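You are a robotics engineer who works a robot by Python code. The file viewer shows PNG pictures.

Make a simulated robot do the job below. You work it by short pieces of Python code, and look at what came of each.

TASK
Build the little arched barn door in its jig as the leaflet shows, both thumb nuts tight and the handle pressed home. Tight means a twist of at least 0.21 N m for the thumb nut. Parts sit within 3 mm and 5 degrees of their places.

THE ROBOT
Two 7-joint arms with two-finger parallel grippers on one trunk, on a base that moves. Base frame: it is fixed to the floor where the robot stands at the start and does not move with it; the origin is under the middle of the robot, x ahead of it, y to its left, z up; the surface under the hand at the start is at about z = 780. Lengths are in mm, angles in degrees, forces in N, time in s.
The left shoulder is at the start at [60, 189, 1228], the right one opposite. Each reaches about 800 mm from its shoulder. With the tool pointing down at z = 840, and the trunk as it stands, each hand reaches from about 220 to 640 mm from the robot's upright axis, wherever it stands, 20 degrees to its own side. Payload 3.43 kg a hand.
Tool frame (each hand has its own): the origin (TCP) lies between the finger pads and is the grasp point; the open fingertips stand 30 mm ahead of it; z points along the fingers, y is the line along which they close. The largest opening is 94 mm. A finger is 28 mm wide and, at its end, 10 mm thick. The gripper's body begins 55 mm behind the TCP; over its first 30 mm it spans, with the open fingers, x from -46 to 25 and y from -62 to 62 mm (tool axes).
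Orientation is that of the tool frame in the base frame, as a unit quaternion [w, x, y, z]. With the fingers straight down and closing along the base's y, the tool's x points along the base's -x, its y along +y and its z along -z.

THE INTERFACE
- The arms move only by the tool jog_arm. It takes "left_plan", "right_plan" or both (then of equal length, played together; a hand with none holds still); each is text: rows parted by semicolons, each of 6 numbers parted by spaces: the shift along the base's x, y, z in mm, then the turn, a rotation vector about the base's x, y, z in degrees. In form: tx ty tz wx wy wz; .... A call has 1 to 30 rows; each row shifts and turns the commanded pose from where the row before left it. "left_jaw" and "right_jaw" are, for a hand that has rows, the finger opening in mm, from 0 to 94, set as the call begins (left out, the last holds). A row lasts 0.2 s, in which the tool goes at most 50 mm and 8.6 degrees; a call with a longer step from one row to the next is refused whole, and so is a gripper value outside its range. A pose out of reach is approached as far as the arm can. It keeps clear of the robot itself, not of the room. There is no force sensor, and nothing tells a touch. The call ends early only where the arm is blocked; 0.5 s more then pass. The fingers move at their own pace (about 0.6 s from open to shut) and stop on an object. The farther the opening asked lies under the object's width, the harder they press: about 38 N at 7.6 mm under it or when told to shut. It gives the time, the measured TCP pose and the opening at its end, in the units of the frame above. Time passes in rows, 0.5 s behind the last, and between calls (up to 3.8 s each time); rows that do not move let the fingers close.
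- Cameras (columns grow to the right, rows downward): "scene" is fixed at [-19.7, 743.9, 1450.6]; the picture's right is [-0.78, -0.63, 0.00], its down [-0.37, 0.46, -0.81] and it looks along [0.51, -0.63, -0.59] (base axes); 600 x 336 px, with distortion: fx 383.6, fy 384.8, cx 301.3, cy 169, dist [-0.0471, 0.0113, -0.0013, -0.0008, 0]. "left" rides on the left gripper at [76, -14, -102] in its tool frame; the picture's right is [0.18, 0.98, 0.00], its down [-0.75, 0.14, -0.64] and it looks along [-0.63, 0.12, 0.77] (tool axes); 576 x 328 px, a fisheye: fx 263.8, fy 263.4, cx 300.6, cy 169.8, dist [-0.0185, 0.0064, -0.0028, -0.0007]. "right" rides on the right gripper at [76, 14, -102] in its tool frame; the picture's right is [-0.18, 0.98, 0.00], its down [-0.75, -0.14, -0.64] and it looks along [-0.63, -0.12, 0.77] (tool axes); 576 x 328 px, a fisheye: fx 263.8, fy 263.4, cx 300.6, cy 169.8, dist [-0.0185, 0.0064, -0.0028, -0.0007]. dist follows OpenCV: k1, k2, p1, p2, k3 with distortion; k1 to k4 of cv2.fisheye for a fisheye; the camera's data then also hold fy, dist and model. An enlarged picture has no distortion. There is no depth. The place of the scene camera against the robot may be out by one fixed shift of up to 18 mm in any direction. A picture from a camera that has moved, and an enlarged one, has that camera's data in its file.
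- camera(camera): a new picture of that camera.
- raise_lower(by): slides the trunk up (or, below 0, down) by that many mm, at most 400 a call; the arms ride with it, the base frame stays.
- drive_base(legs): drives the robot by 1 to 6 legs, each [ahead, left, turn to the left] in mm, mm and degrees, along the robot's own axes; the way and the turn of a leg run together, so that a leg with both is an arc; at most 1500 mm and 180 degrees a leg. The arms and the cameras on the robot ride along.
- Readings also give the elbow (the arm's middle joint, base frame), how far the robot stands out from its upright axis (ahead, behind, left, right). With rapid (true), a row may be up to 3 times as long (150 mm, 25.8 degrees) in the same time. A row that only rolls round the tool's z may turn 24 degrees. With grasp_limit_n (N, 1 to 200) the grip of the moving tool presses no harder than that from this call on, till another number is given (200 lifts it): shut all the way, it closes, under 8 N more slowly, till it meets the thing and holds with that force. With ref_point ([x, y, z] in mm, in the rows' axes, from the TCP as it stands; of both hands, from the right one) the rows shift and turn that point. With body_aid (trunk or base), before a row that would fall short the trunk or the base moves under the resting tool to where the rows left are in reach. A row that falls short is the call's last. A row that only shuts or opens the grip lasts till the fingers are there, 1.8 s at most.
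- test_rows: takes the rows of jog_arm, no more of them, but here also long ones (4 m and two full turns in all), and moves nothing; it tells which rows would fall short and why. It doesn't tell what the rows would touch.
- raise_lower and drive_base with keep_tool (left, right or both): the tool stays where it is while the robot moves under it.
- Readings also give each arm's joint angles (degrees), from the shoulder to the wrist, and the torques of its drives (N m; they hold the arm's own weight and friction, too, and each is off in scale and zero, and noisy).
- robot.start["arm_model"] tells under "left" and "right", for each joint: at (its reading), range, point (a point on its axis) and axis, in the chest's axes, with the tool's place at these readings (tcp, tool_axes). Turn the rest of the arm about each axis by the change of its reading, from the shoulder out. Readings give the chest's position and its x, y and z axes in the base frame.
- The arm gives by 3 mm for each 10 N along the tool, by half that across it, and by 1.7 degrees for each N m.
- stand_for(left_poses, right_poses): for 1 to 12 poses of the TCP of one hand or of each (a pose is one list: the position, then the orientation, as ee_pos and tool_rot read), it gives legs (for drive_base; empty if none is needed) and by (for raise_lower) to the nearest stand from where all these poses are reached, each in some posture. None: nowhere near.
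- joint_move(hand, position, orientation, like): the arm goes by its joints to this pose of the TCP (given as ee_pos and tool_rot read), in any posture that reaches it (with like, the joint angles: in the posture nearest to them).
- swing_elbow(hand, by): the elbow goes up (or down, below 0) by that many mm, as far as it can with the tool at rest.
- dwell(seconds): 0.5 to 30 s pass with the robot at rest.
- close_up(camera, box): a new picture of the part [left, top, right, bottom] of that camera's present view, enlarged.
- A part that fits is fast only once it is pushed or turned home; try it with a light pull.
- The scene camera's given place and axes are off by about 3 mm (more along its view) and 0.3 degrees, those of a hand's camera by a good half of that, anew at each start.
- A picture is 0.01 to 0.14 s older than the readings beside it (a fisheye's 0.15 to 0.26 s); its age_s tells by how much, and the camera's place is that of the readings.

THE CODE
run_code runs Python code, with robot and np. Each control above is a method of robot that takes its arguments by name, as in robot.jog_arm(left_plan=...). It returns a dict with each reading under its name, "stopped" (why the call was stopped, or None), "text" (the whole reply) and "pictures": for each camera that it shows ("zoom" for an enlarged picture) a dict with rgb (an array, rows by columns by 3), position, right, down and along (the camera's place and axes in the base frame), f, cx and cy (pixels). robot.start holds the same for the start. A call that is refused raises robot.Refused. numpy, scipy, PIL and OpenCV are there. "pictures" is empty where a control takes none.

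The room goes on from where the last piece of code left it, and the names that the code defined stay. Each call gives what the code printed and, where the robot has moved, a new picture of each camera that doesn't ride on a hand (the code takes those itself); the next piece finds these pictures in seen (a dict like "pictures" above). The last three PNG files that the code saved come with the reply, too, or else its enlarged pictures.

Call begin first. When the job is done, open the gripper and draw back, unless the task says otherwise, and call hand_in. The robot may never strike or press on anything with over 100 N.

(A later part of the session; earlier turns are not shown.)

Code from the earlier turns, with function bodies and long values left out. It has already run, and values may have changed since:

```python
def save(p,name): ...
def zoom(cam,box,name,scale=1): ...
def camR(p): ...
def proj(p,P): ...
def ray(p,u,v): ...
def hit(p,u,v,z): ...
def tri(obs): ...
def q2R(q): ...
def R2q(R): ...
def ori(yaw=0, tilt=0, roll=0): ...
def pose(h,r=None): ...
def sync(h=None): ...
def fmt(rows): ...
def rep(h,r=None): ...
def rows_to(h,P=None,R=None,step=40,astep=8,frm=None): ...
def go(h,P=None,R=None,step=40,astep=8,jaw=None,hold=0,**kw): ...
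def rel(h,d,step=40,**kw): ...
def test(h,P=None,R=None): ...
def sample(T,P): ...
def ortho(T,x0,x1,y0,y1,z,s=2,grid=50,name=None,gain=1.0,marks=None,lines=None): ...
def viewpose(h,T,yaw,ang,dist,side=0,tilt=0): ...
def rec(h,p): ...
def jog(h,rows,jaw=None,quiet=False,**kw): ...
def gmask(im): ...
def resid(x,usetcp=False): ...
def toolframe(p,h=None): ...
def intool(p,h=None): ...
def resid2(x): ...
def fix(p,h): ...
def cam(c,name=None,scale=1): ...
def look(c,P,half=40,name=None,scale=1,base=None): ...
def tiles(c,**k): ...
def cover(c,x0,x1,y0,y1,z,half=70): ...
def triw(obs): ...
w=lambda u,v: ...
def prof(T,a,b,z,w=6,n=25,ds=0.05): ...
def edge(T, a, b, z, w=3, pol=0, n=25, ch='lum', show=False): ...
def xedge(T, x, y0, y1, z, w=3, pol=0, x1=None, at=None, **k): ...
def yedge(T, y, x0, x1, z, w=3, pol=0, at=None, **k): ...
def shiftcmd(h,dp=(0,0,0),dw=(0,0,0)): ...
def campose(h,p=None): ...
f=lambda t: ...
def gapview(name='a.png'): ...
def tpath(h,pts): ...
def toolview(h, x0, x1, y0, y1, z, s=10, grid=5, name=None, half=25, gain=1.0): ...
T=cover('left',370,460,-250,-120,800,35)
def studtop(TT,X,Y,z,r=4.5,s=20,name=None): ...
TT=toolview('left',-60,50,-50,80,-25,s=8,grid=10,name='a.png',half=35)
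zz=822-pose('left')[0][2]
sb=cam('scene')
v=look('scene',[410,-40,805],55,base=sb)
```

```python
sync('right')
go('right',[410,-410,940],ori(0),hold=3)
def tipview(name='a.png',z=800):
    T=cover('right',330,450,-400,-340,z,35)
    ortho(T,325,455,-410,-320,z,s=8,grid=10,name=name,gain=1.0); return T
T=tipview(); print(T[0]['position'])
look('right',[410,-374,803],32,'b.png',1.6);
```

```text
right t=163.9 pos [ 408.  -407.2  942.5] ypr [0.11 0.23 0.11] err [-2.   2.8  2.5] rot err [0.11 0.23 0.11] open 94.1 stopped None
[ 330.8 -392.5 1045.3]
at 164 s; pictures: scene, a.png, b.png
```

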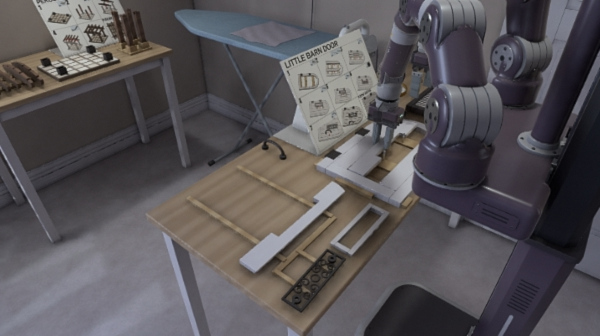

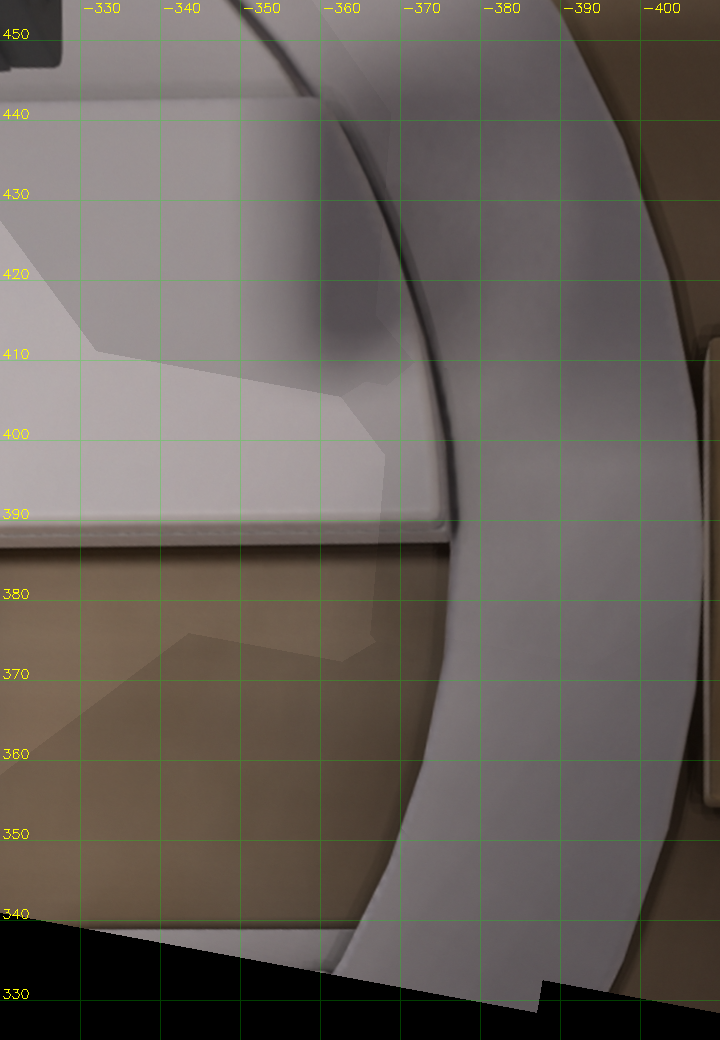

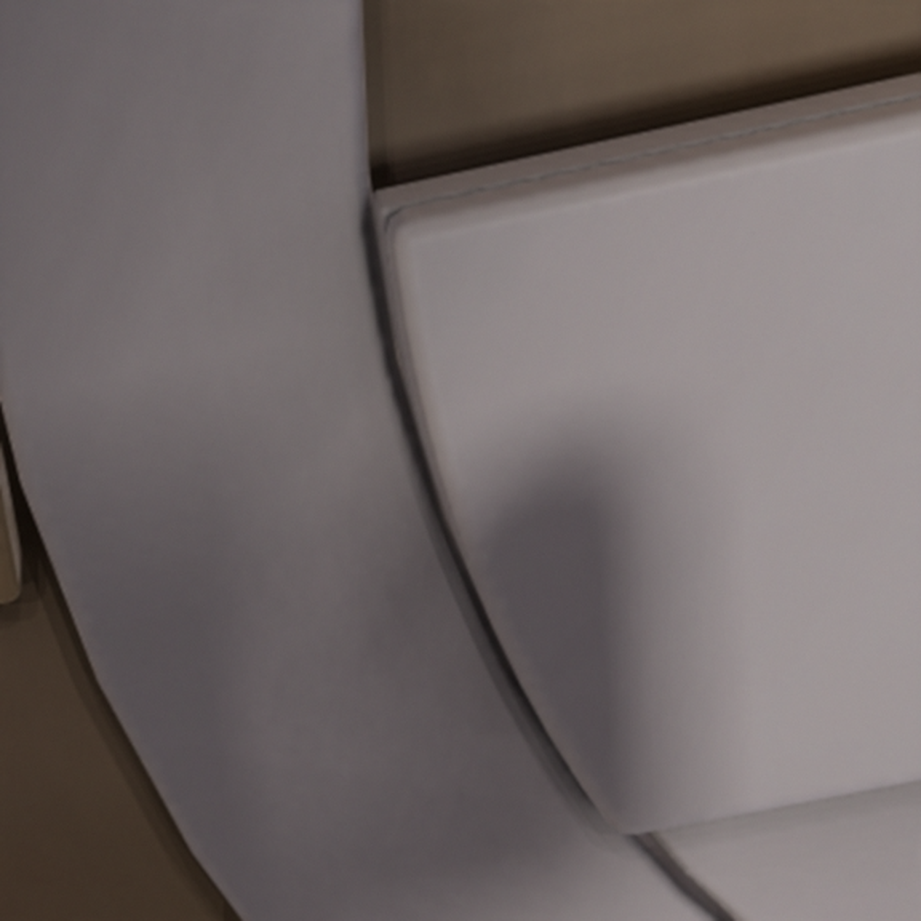

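```python
go('left',[423.6,-194.7,831],ori(-90.05),hold=3); campose('left')
T=tipview()
sb=cam('scene'); v=look('scene',[410,-360,805],55,'c.png',2,base=sb);
v=look('scene',[410,-40,805],55,base=sb); ortho(v,360,470,-80,10,800,s=9,grid=10,name='b.png');
```

```text
left t=164.8 pos [ 421.7 -196.1  830.5] ypr [-90.     0.41   0.08] err [-1.9 -1.4 -0.5] rot err [ 0.41 -0.08  0.05] open 28.9 stopped None
  cam-derived tcp [ 421.6 -196.2  830.4] ypr [-90.03   0.21   0.07] err [-2.  -1.5 -0.6] [ 0.21 -0.07  0.02]
at 165 s; pictures: scene, a.png, c.png, b.png
```

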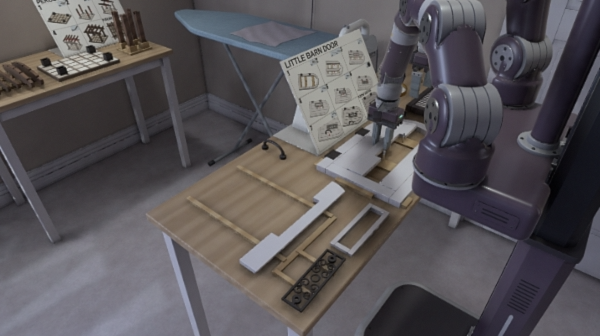

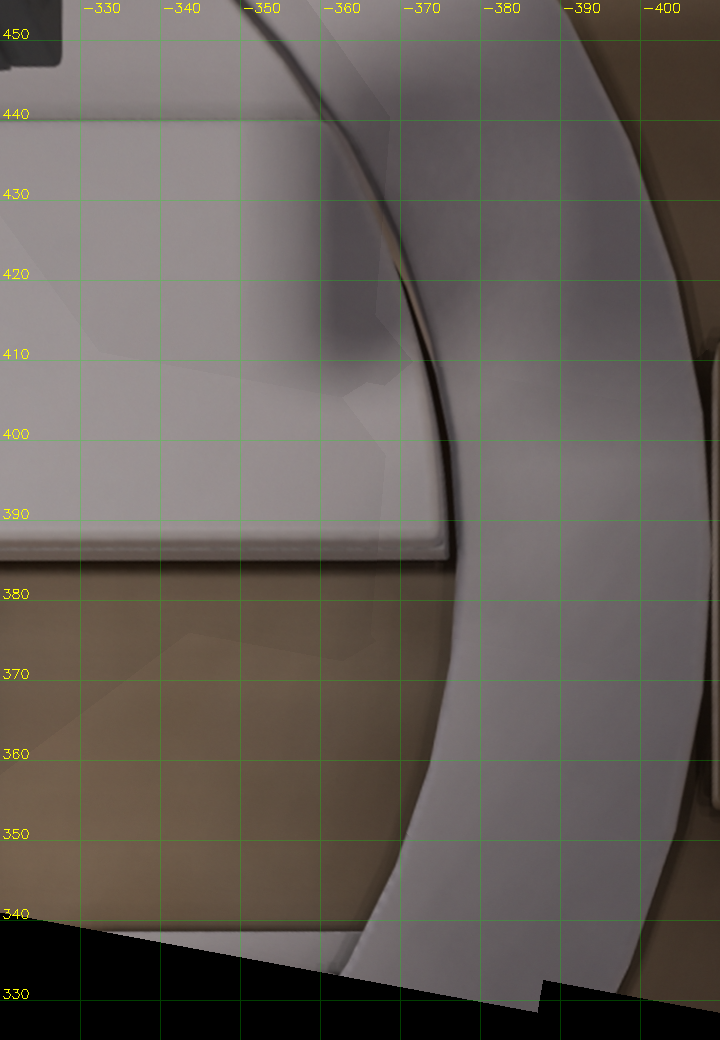

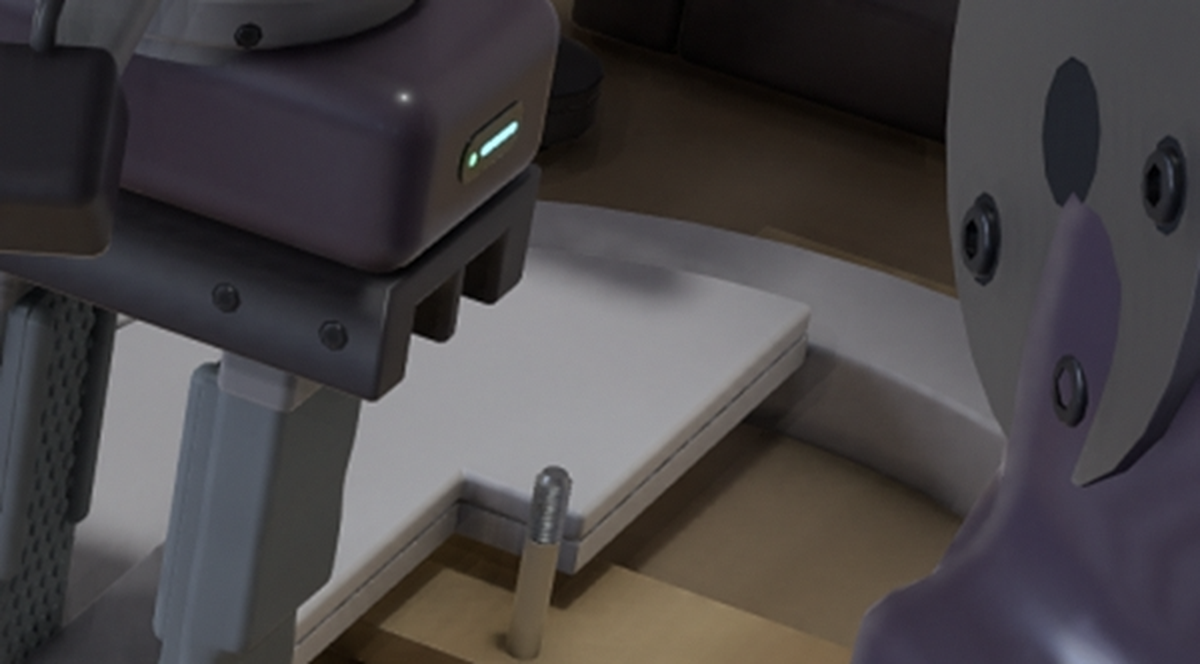

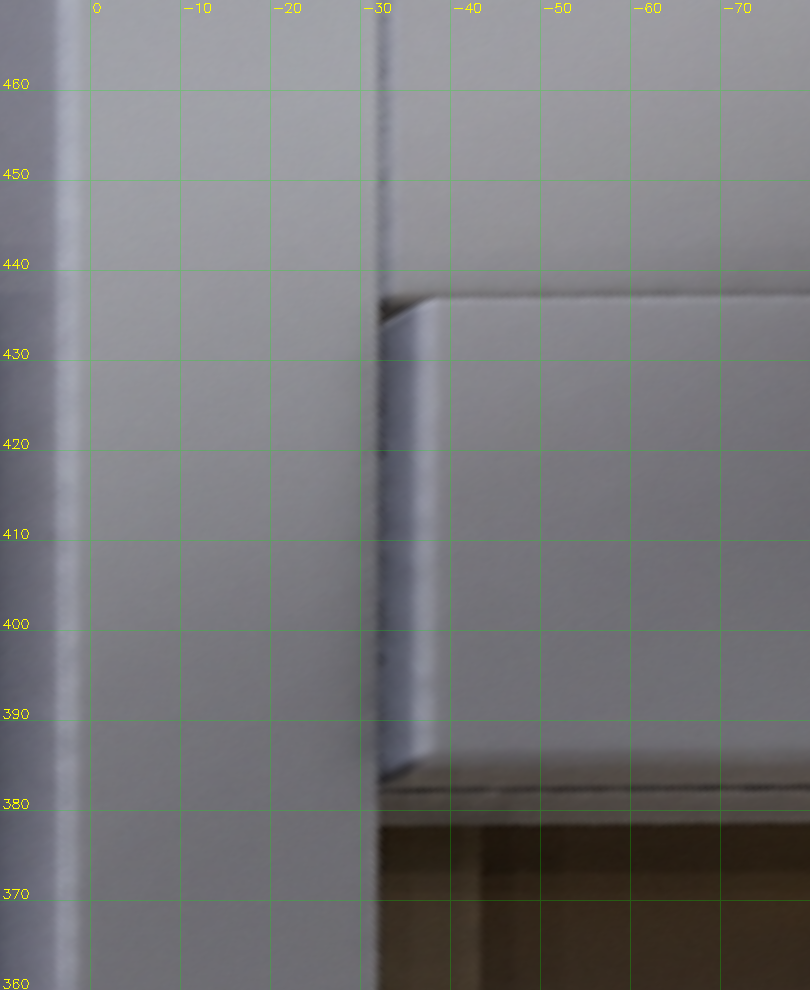

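```python
jog('left',[[0]*6]*4,jaw=36)
rel('left',[0,0,30],step=8,hold=1)
go('left',[400,-90,890],ori(-90),jaw=94,hold=3); campose('left')
T=tipview('b.png')
TS0=cover('left',325,450,-230,-15,800,50)
ortho(TS0,310,470,-240,10,800,s=5,grid=10,name='a.png');
sb=cam('scene'); v=look('scene',[400,-200,805],190,'c.png',2,base=sb);
```

```text
left t=166.0 pos [ 421.8 -196.   830.6] ypr [-90.08  -0.16   0.16] err [-1.8 -1.3 -0.4] rot err [-0.16 -0.16 -0.03] open 35.6 stopped None
left t=167.2 pos [ 425.1 -194.9  860.8] ypr [-90.08  -0.16   0.16] err [ 1.5 -0.2 -0.2] rot err [-0.16 -0.16 -0.03] open 35.6 stopped None
left t=168.5 pos [398.8 -89.3 891.4] ypr [-90.08  -0.16   0.16] err [-1.2  0.7  1.4] rot err [-0.16 -0.16 -0.08] open 93.9 stopped None
  cam-derived tcp [397.4 -89.3 890.6] ypr [-90.06  -0.05   0.37] err [-2.6  0.7  0.6] [-0.05 -0.37 -0.06]
at 169 s; pictures: scene, b.png, a.png, c.png
```

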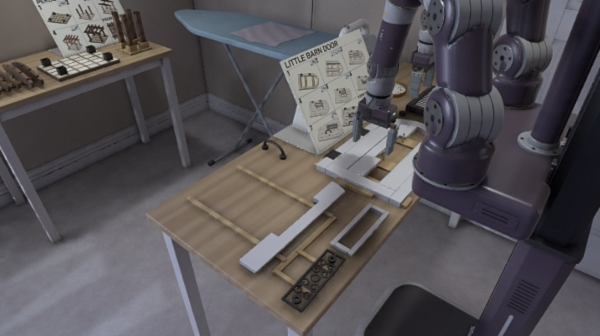

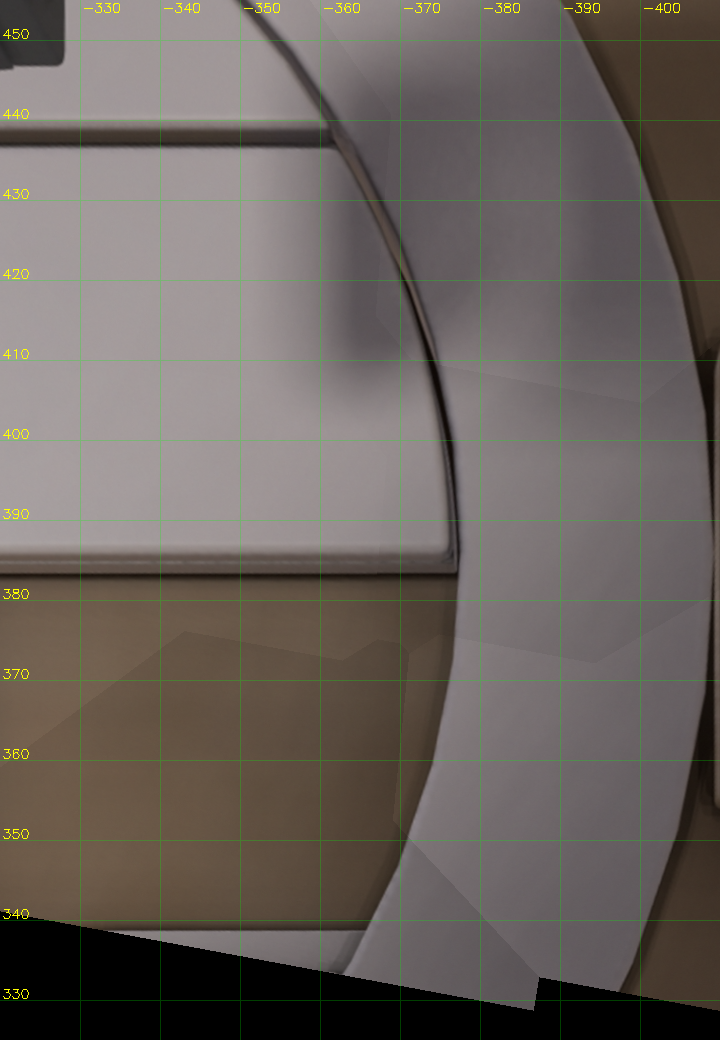

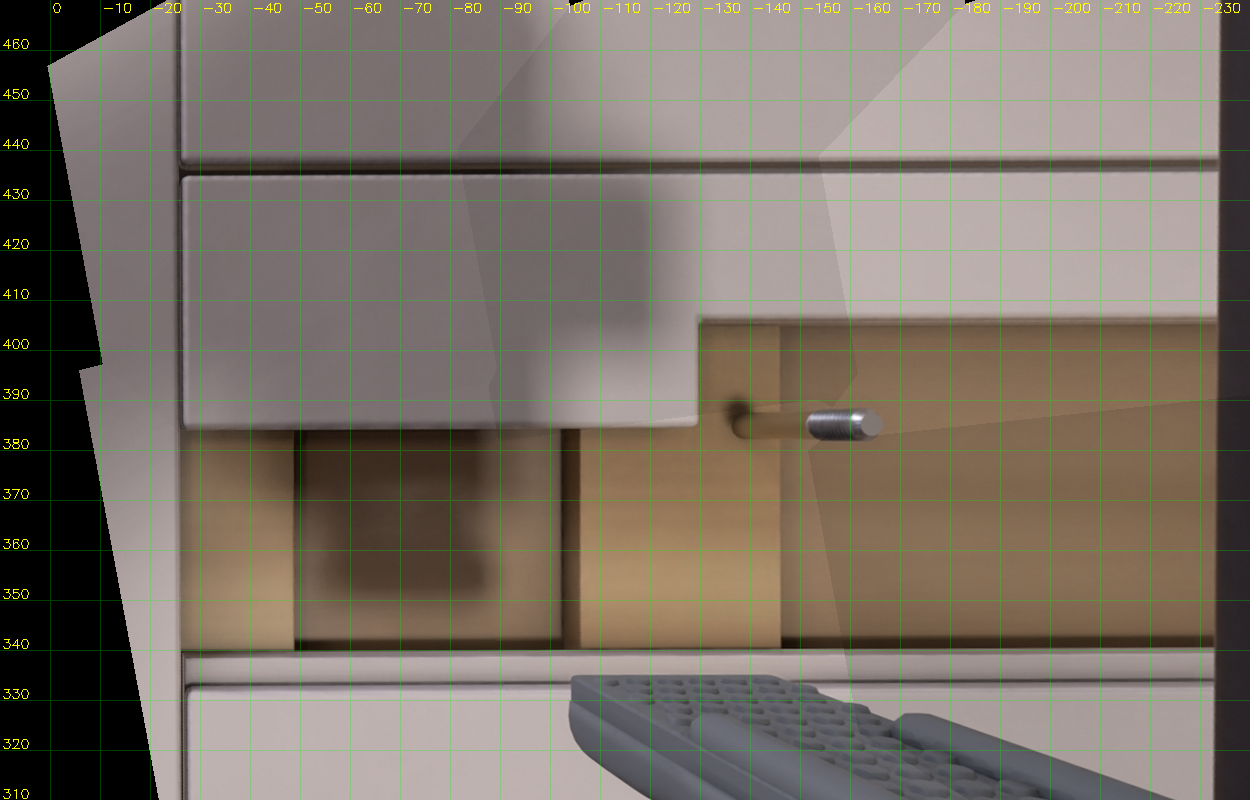

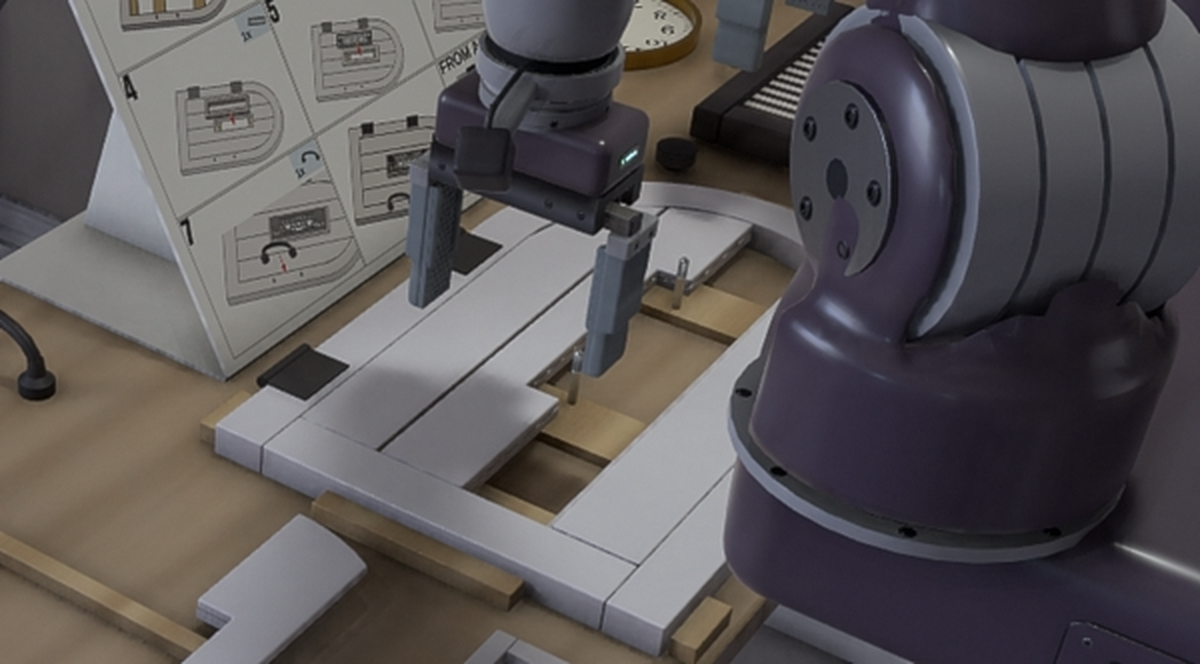

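```python
go('left',[385,-200,865],jaw=0,hold=3)
go('left',[385,-200,820],step=12,hold=1)
go('left',[395,-200,820],step=3,hold=2); campose('left')
def gv(name='a.png'):
    T=cover('left',370,450,-200,-120,800,35)
    ortho(T,360,460,-230,-110,800,s=8,grid=10,name=name); return T
T=gv()
go('left',[397.5,-200,820],step=3,hold=2); campose('left')
T=gv('b.png'); T=tipview('c.png')
```

```text
left t=169.8 pos [ 382.7 -200.2  866.4] ypr [-90.08  -0.08   0.08] err [-2.3 -0.2  1.4] rot err [-0.08 -0.08 -0.08] open 0.0 stopped None
left t=171.2 pos [ 381.7 -201.9  821.1] ypr [-90.08  -0.08   0.08] err [-3.3 -1.9  1.1] rot err [-0.08 -0.08 -0.08] open 0.0 stopped None
left t=172.4 pos [ 394.8 -200.2  820.9] ypr [-90.08  -0.08   0.08] err [-0.2 -0.2  0.9] rot err [-0.08 -0.08 -0.08] open 0.0 stopped None
  cam-derived tcp [ 392.8 -200.   821.2] ypr [-90.06  -0.05   0.08] err [-2.2 -0.   1.2] [-0.06 -0.08 -0.06]
left t=173.1 pos [ 395.5 -200.   820.9] ypr [-90.08  -0.08   0.08] err [-2.   0.   0.9] rot err [-0.08 -0.08 -0.08] open 0.0 stopped None
  cam-derived tcp [ 396.2 -200.1  820.4] ypr [-89.95  -0.04   0.21] err [-1.3 -0.1  0.4] [-0.04 -0.21  0.05]
at 173 s; pictures: scene, a.png, b.png, c.png
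```

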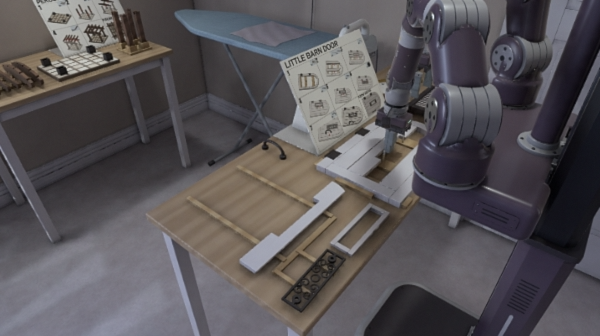

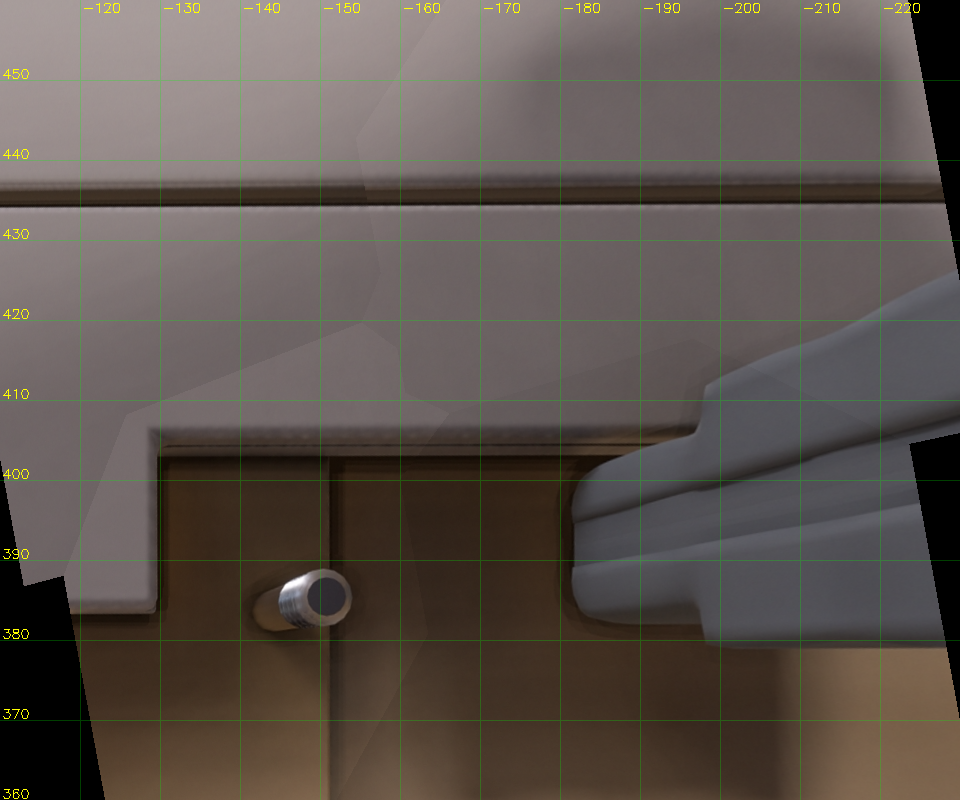

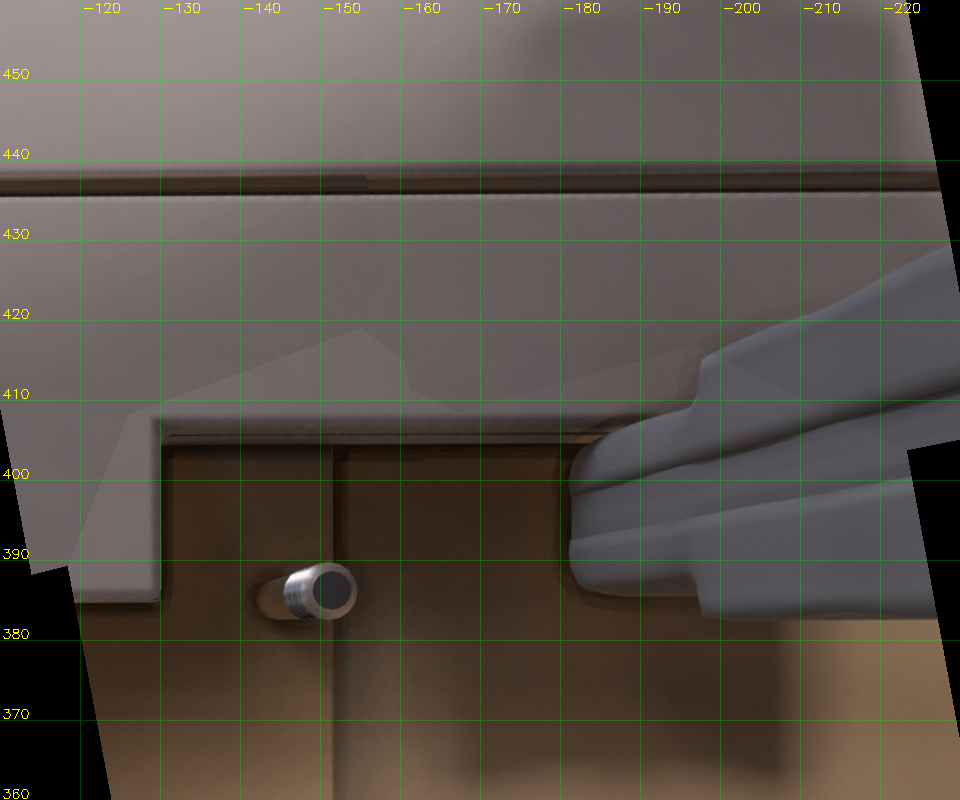

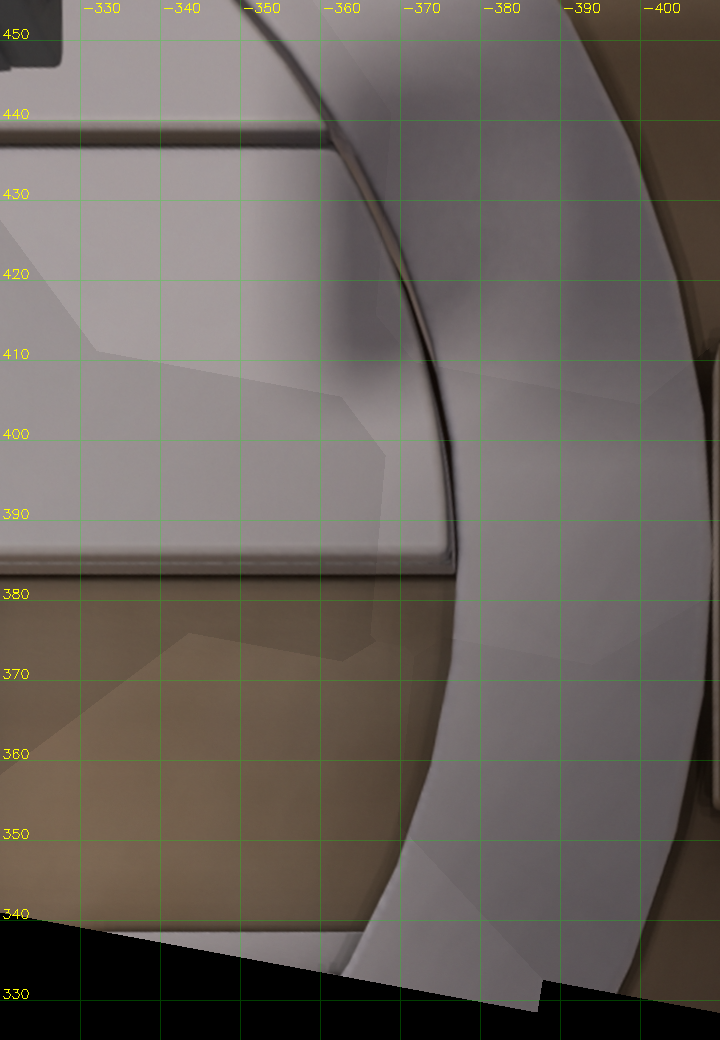

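```python
go('left',[399.8,-200,820],step=3,hold=2); campose('left')
T=gv('b.png'); T=tipview('c.png')
sb=cam('scene'); v=look('scene',[410,-40,805],55,base=sb); ortho(v,360,470,-80,10,800,s=7,grid=10,name='a.png');
```

```text
left t=173.8 pos [ 398.1 -199.7  820. ] ypr [-90.08  -0.08   0.08] err [-1.7  0.3  0. ] rot err [-0.08 -0.08 -0.08] open 0.0 stopped None
  cam-derived tcp [ 398.5 -199.5  820.5] ypr [-90.06  -0.07   0.14] err [-1.3  0.5  0.5] [-0.07 -0.14 -0.06]
at 174 s; pictures: scene, b.png, c.png, a.png
```

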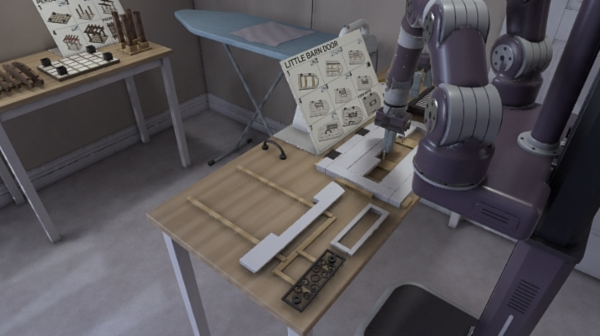

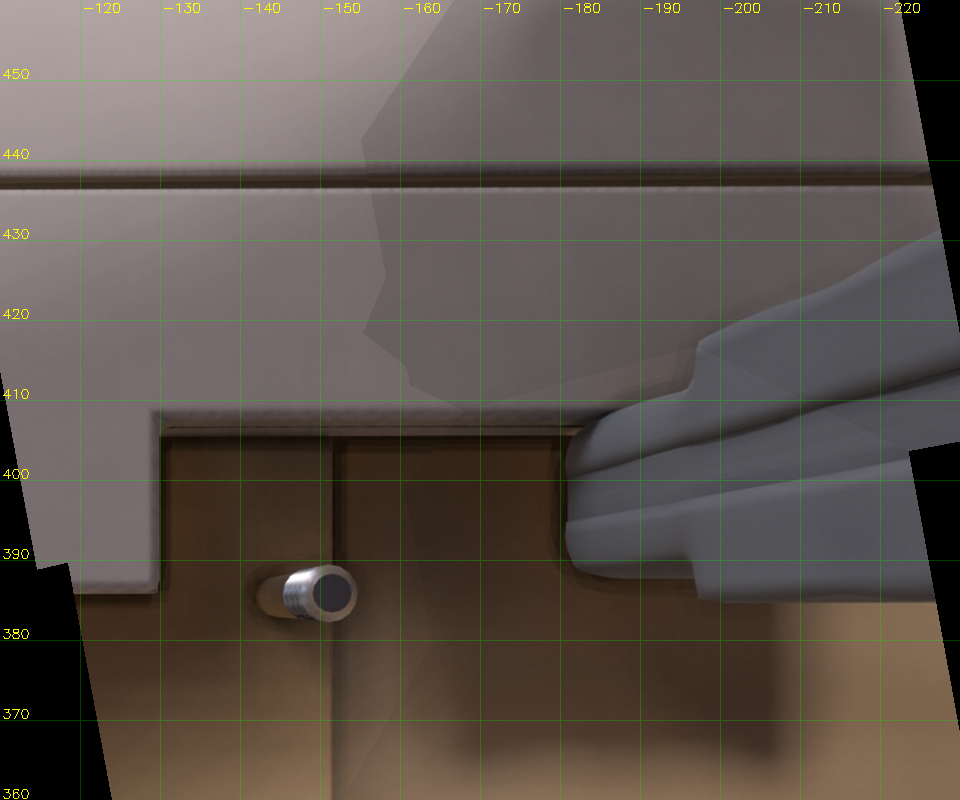

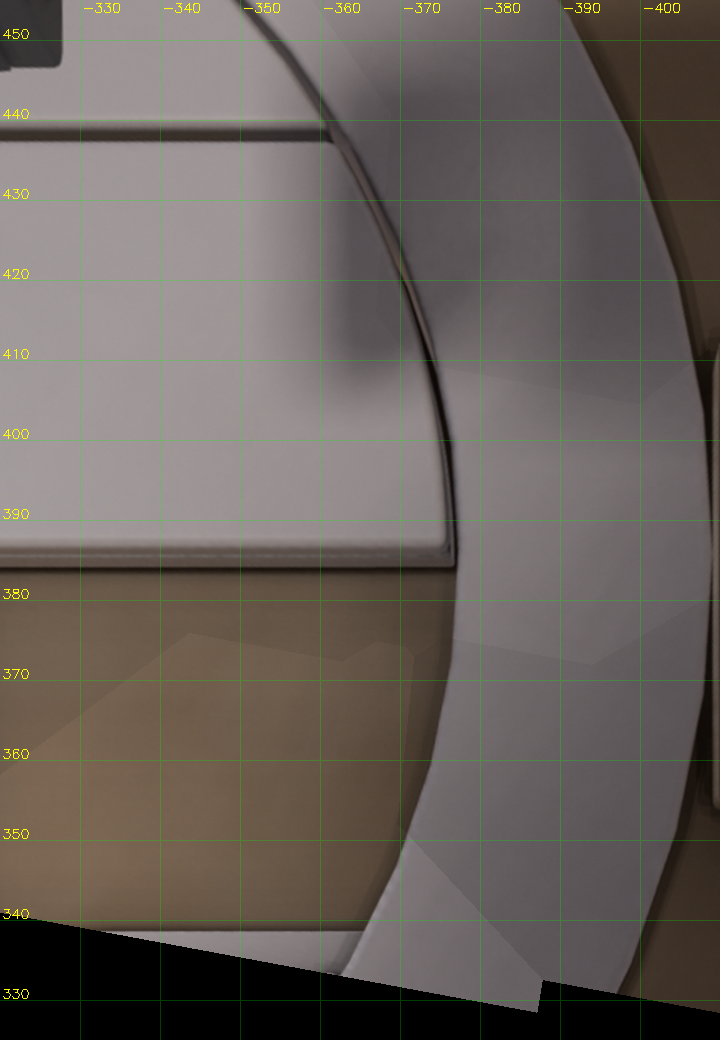

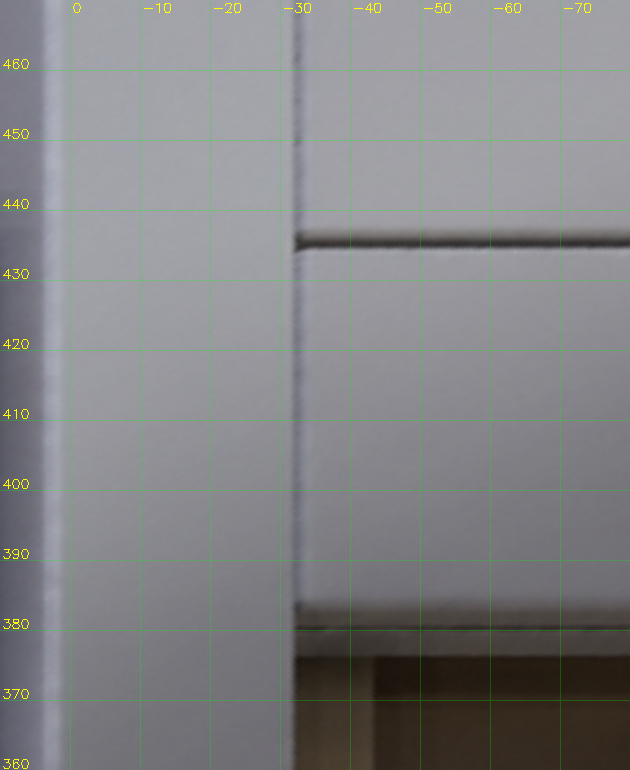

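```python
go('left',[401.2,-200,820],step=3,hold=2); campose('left')
T=gv('b.png'); T=tipview('c.png')
rel('left',[-6,0,0]); rel('left',[0,0,60],step=15)
go('left',[410,340,890],jaw=94,hold=3); campose('left')
TD=cover('left',378,445,240,410,802,45)
ortho(TD,360,460,210,420,802,s=6,grid=10,name='a.png')
T=TD;z=802
print('end',f(yedge(T,397.5,395,432,z,3,-1)),'far',f(xedge(T,437.5,390,345,z,3,-1)),'near',f(xedge(T,386,390,345,z,3,1)),'notch end',f(yedge(T,292.5,420,434,z,3,1)),'notch side',f(xedge(T,416.5,285,250,z,3,-1)))
```

```text
left t=174.6 pos [ 398.8 -199.   819.9] ypr [-90.08  -0.08   0.08] err [-2.4  1.  -0.1] rot err [-0.08 -0.08 -0.08] open 0.0 stopped None
  cam-derived tcp [ 399.5 -198.4  822.2] ypr [-90.    -0.06   0.17] err [-1.7  1.6  2.2] [-0.06 -0.17  0.  ]
left t=175.2 pos [ 393.5 -202.1  819.8] ypr [-90.08  -0.08   0.08] err [-1.7 -2.1 -0.2] rot err [-0.08 -0.08 -0.08] open 0.0 stopped None
left t=176.4 pos [ 391.8 -201.5  879.2] ypr [-90.08  -0.16   0.16] err [-3.4 -1.5 -0.8] rot err [-0.16 -0.16 -0.08] open 0.0 stopped None
left t=180.6 pos [407.3 341.4 889.9] ypr [-90.08   0.     0.  ] err [-2.7  1.4 -0.1] rot err [ 0.    0.   -0.08] open 93.6 stopped None
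  cam-derived tcp [407.5 341.4 890.9] ypr [-90.08  -0.06   0.09] err [-2.5  1.4  0.9] [-0.06 -0.09 -0.08]
end (399.01, 0.42, 0.01) far (437.06, 0.51, 0.02) near (386.62, -1.35, 0.16) notch end (294.03, 0.43, 0.02) notch side (416.3, 0.45, 0.01)
at 181 s; pictures: scene, b.png, c.png, a.png
```

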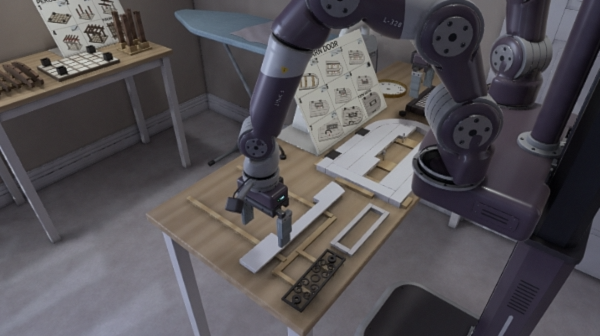

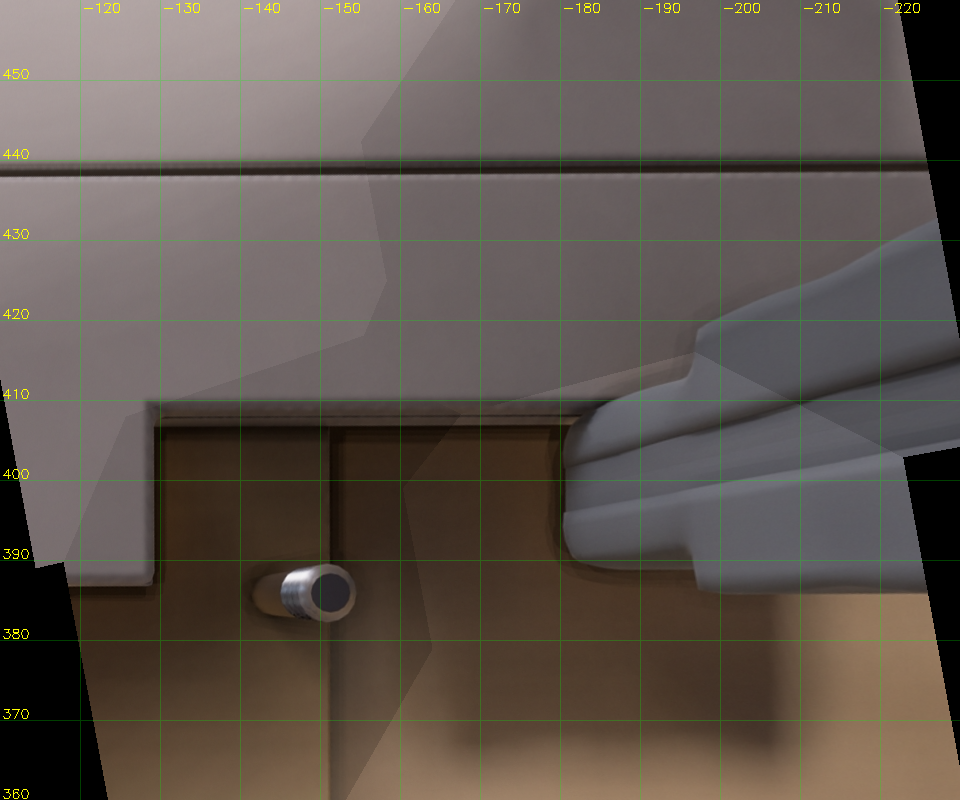

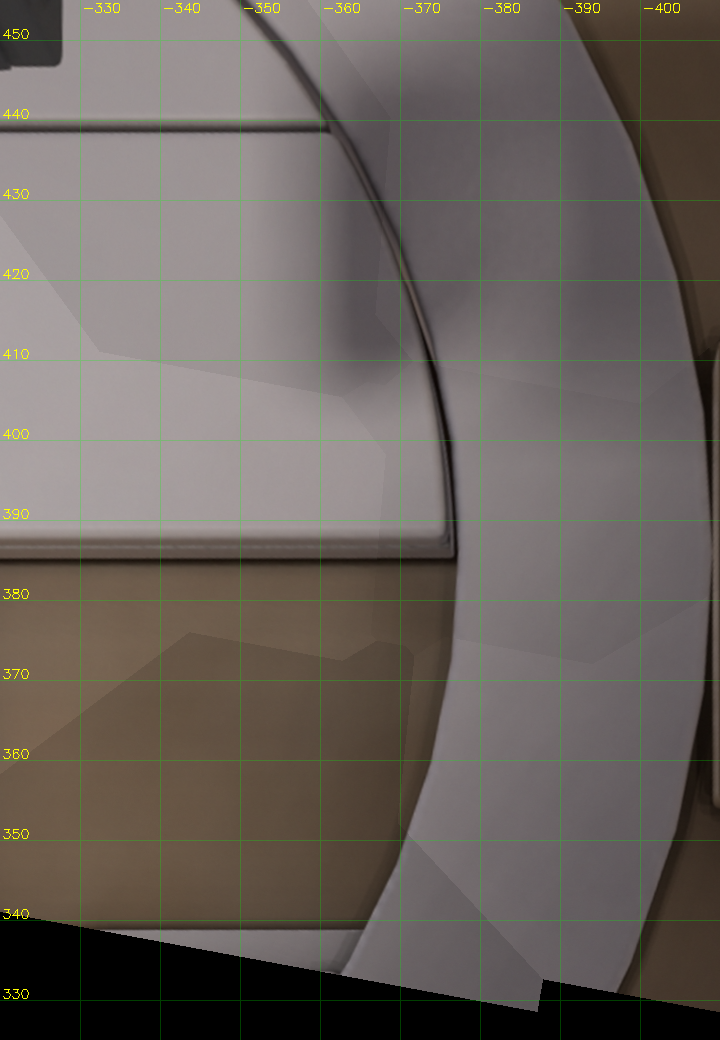

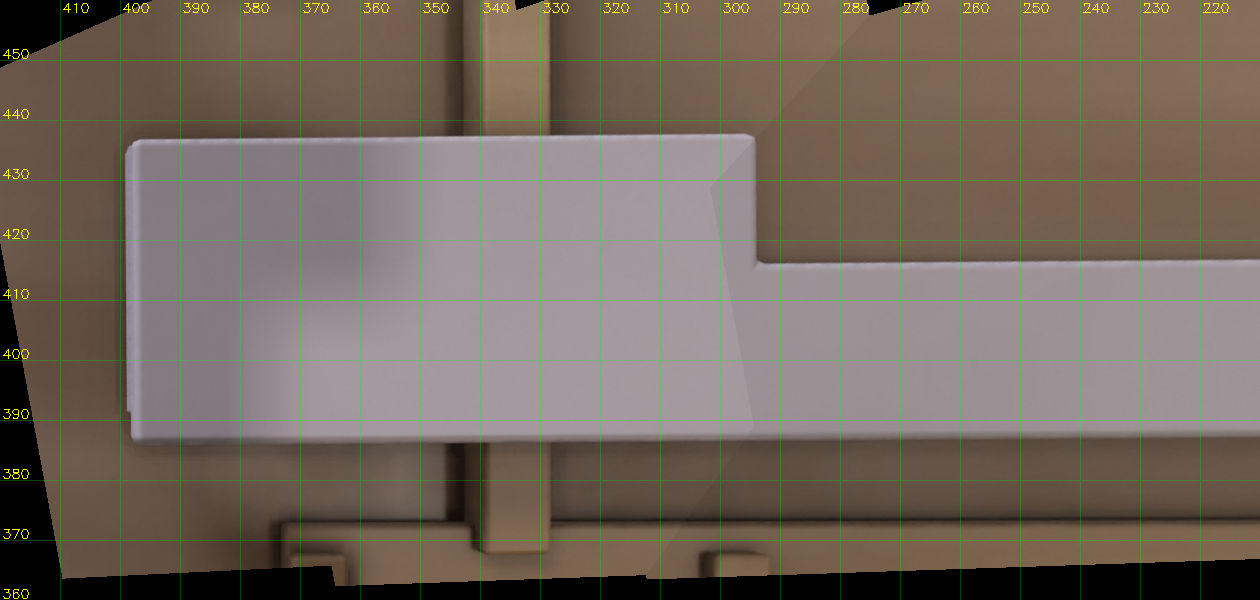

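```python
shiftcmd('left',(-2.0,0.3,0.4))
go('left',[402,228,860],ori(-89.5),jaw=46)
go('left',[402,228,838],hold=3); campose('left')
T=cover('left',370,440,180,300,802,40); z=802
print('near',f(xedge(T,387,295,255,z,3,1,at=228)),'notch side',f(xedge(T,416.5,285,255,z,3,-1,at=228)),'notch end',f(yedge(T,293.5,420,434,z,3,1)))
ortho(T,355,455,150,320,802,s=6,grid=10,name='a.png');
```

```text
left t=181.7 pos [403.2 228.6 861.1] ypr [-89.51  -0.08   0.08] err [1.2 0.6 1.1] rot err [-0.08 -0.08 -0.01] open 45.6 stopped None
left t=182.5 pos [402.4 228.  839.7] ypr [-89.6   -0.16   0.16] err [0.4 0.  1.7] rot err [-0.16 -0.16 -0.1 ] open 45.6 stopped None
  cam-derived tcp [402.8 229.4 841.1] ypr [-89.48  -0.24   0.27] err [0.8 1.4 3.1] [-0.24 -0.27  0.02]
near (386.68, 0.42, 0.02) notch side (416.26, 0.52, 0.02) notch end (295.2, 0.41, 0.02)
at 183 s; pictures: scene, a.png
```

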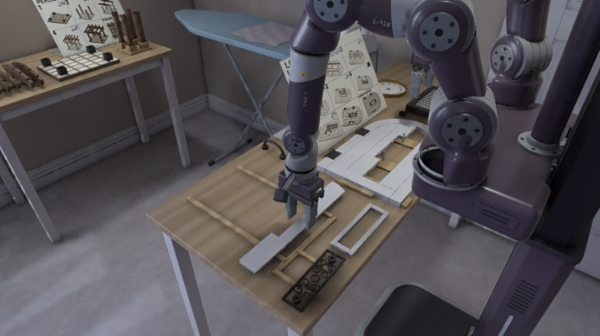

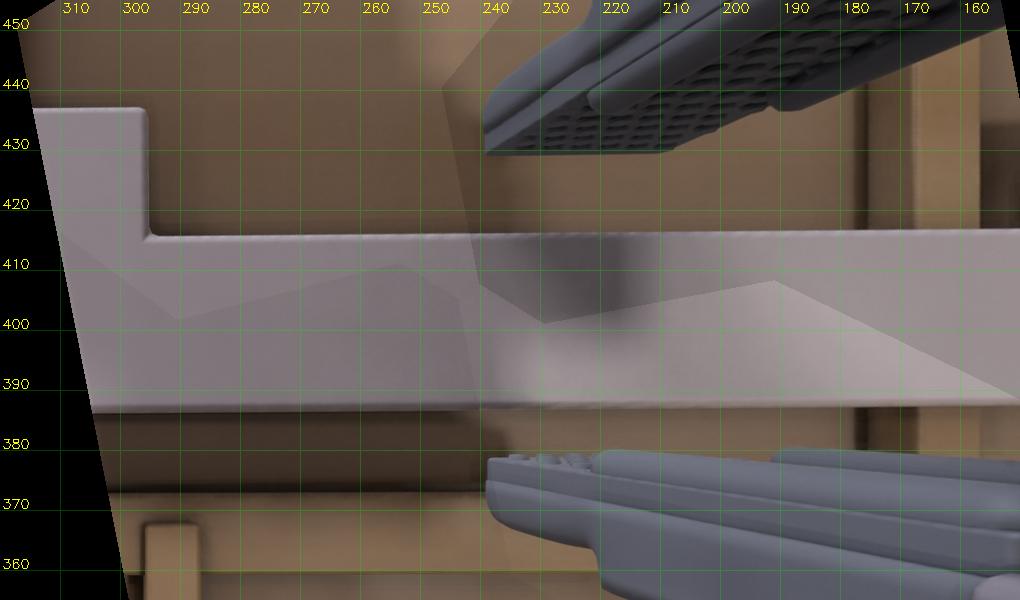

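```python
go('left',[401,228,825.5],step=4,hold=3); campose('left')
jog('left',[[0]*6]*5,jaw=20); campose('left')
rel('left',[0,0,48],step=8,hold=1)
go('left',[352,-40,876],ori(-89.9),step=22)
go('left',[349,-196,876],step=22,hold=1)
go('left',[348,-196,846],step=8,hold=3); campose('left')
TT=toolview('left',-40,60,-50,80,-25,s=8,grid=10,name='a.png',half=35)
zz=822-pose('left')[0][2]
ortho(TT,25,50,40,72,zz,s=25,grid=5,name='b.png'); print(zz)
T=tipview('c.png')
```

```text
left t=184.0 pos [402.3 226.6 826.6] ypr [-89.6   -0.16   0.16] err [ 1.3 -1.4  1.1] rot err [-0.16 -0.16 -0.1 ] open 45.6 stopped None
  cam-derived tcp [400.9 226.4 826.2] ypr [-89.49  -0.13   0.12] err [-0.1 -1.6  0.7] [-0.13 -0.13  0.01]
left t=185.4 pos [401.6 228.1 827.2] ypr [-89.6   -0.16   0.16] err [0.6 0.1 1.7] rot err [-0.16 -0.16 -0.1 ] open 28.9 stopped None
  cam-derived tcp [401.1 227.4 827.3] ypr [-89.47  -0.12   0.31] err [ 0.1 -0.6  1.8] [-0.12 -0.31  0.03]
left t=187.3 pos [402.2 225.9 874.9] ypr [-89.6   -0.16  -0.  ] err [ 1.2 -2.1  1.4] rot err [-0.16 -0.   -0.1 ] open 28.9 stopped None
left t=190.3 pos [351.1 -42.3 878.3] ypr [-89.6   -0.08   0.08] err [-0.9 -2.3  2.3] rot err [-0.08 -0.08  0.3 ] open 28.9 stopped None
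left t=193.0 pos [ 351.7 -196.8  875.6] ypr [-89.6   0.    0. ] err [ 2.7 -0.8 -0.4] rot err [0.  0.  0.3] open 28.9 stopped None
left t=194.5 pos [ 350.1 -194.7  846. ] ypr [-89.6   0.    0. ] err [ 2.1  1.3 -0. ] rot err [0.  0.  0.3] open 28.9 stopped None
  cam-derived tcp [ 349.3 -194.7  846.1] ypr [-89.47  -0.09   0.15] err [1.3 1.3 0.1] [-0.09 -0.15  0.43]
-24.0
at 195 s; pictures: scene, a.png, b.png, c.png
```

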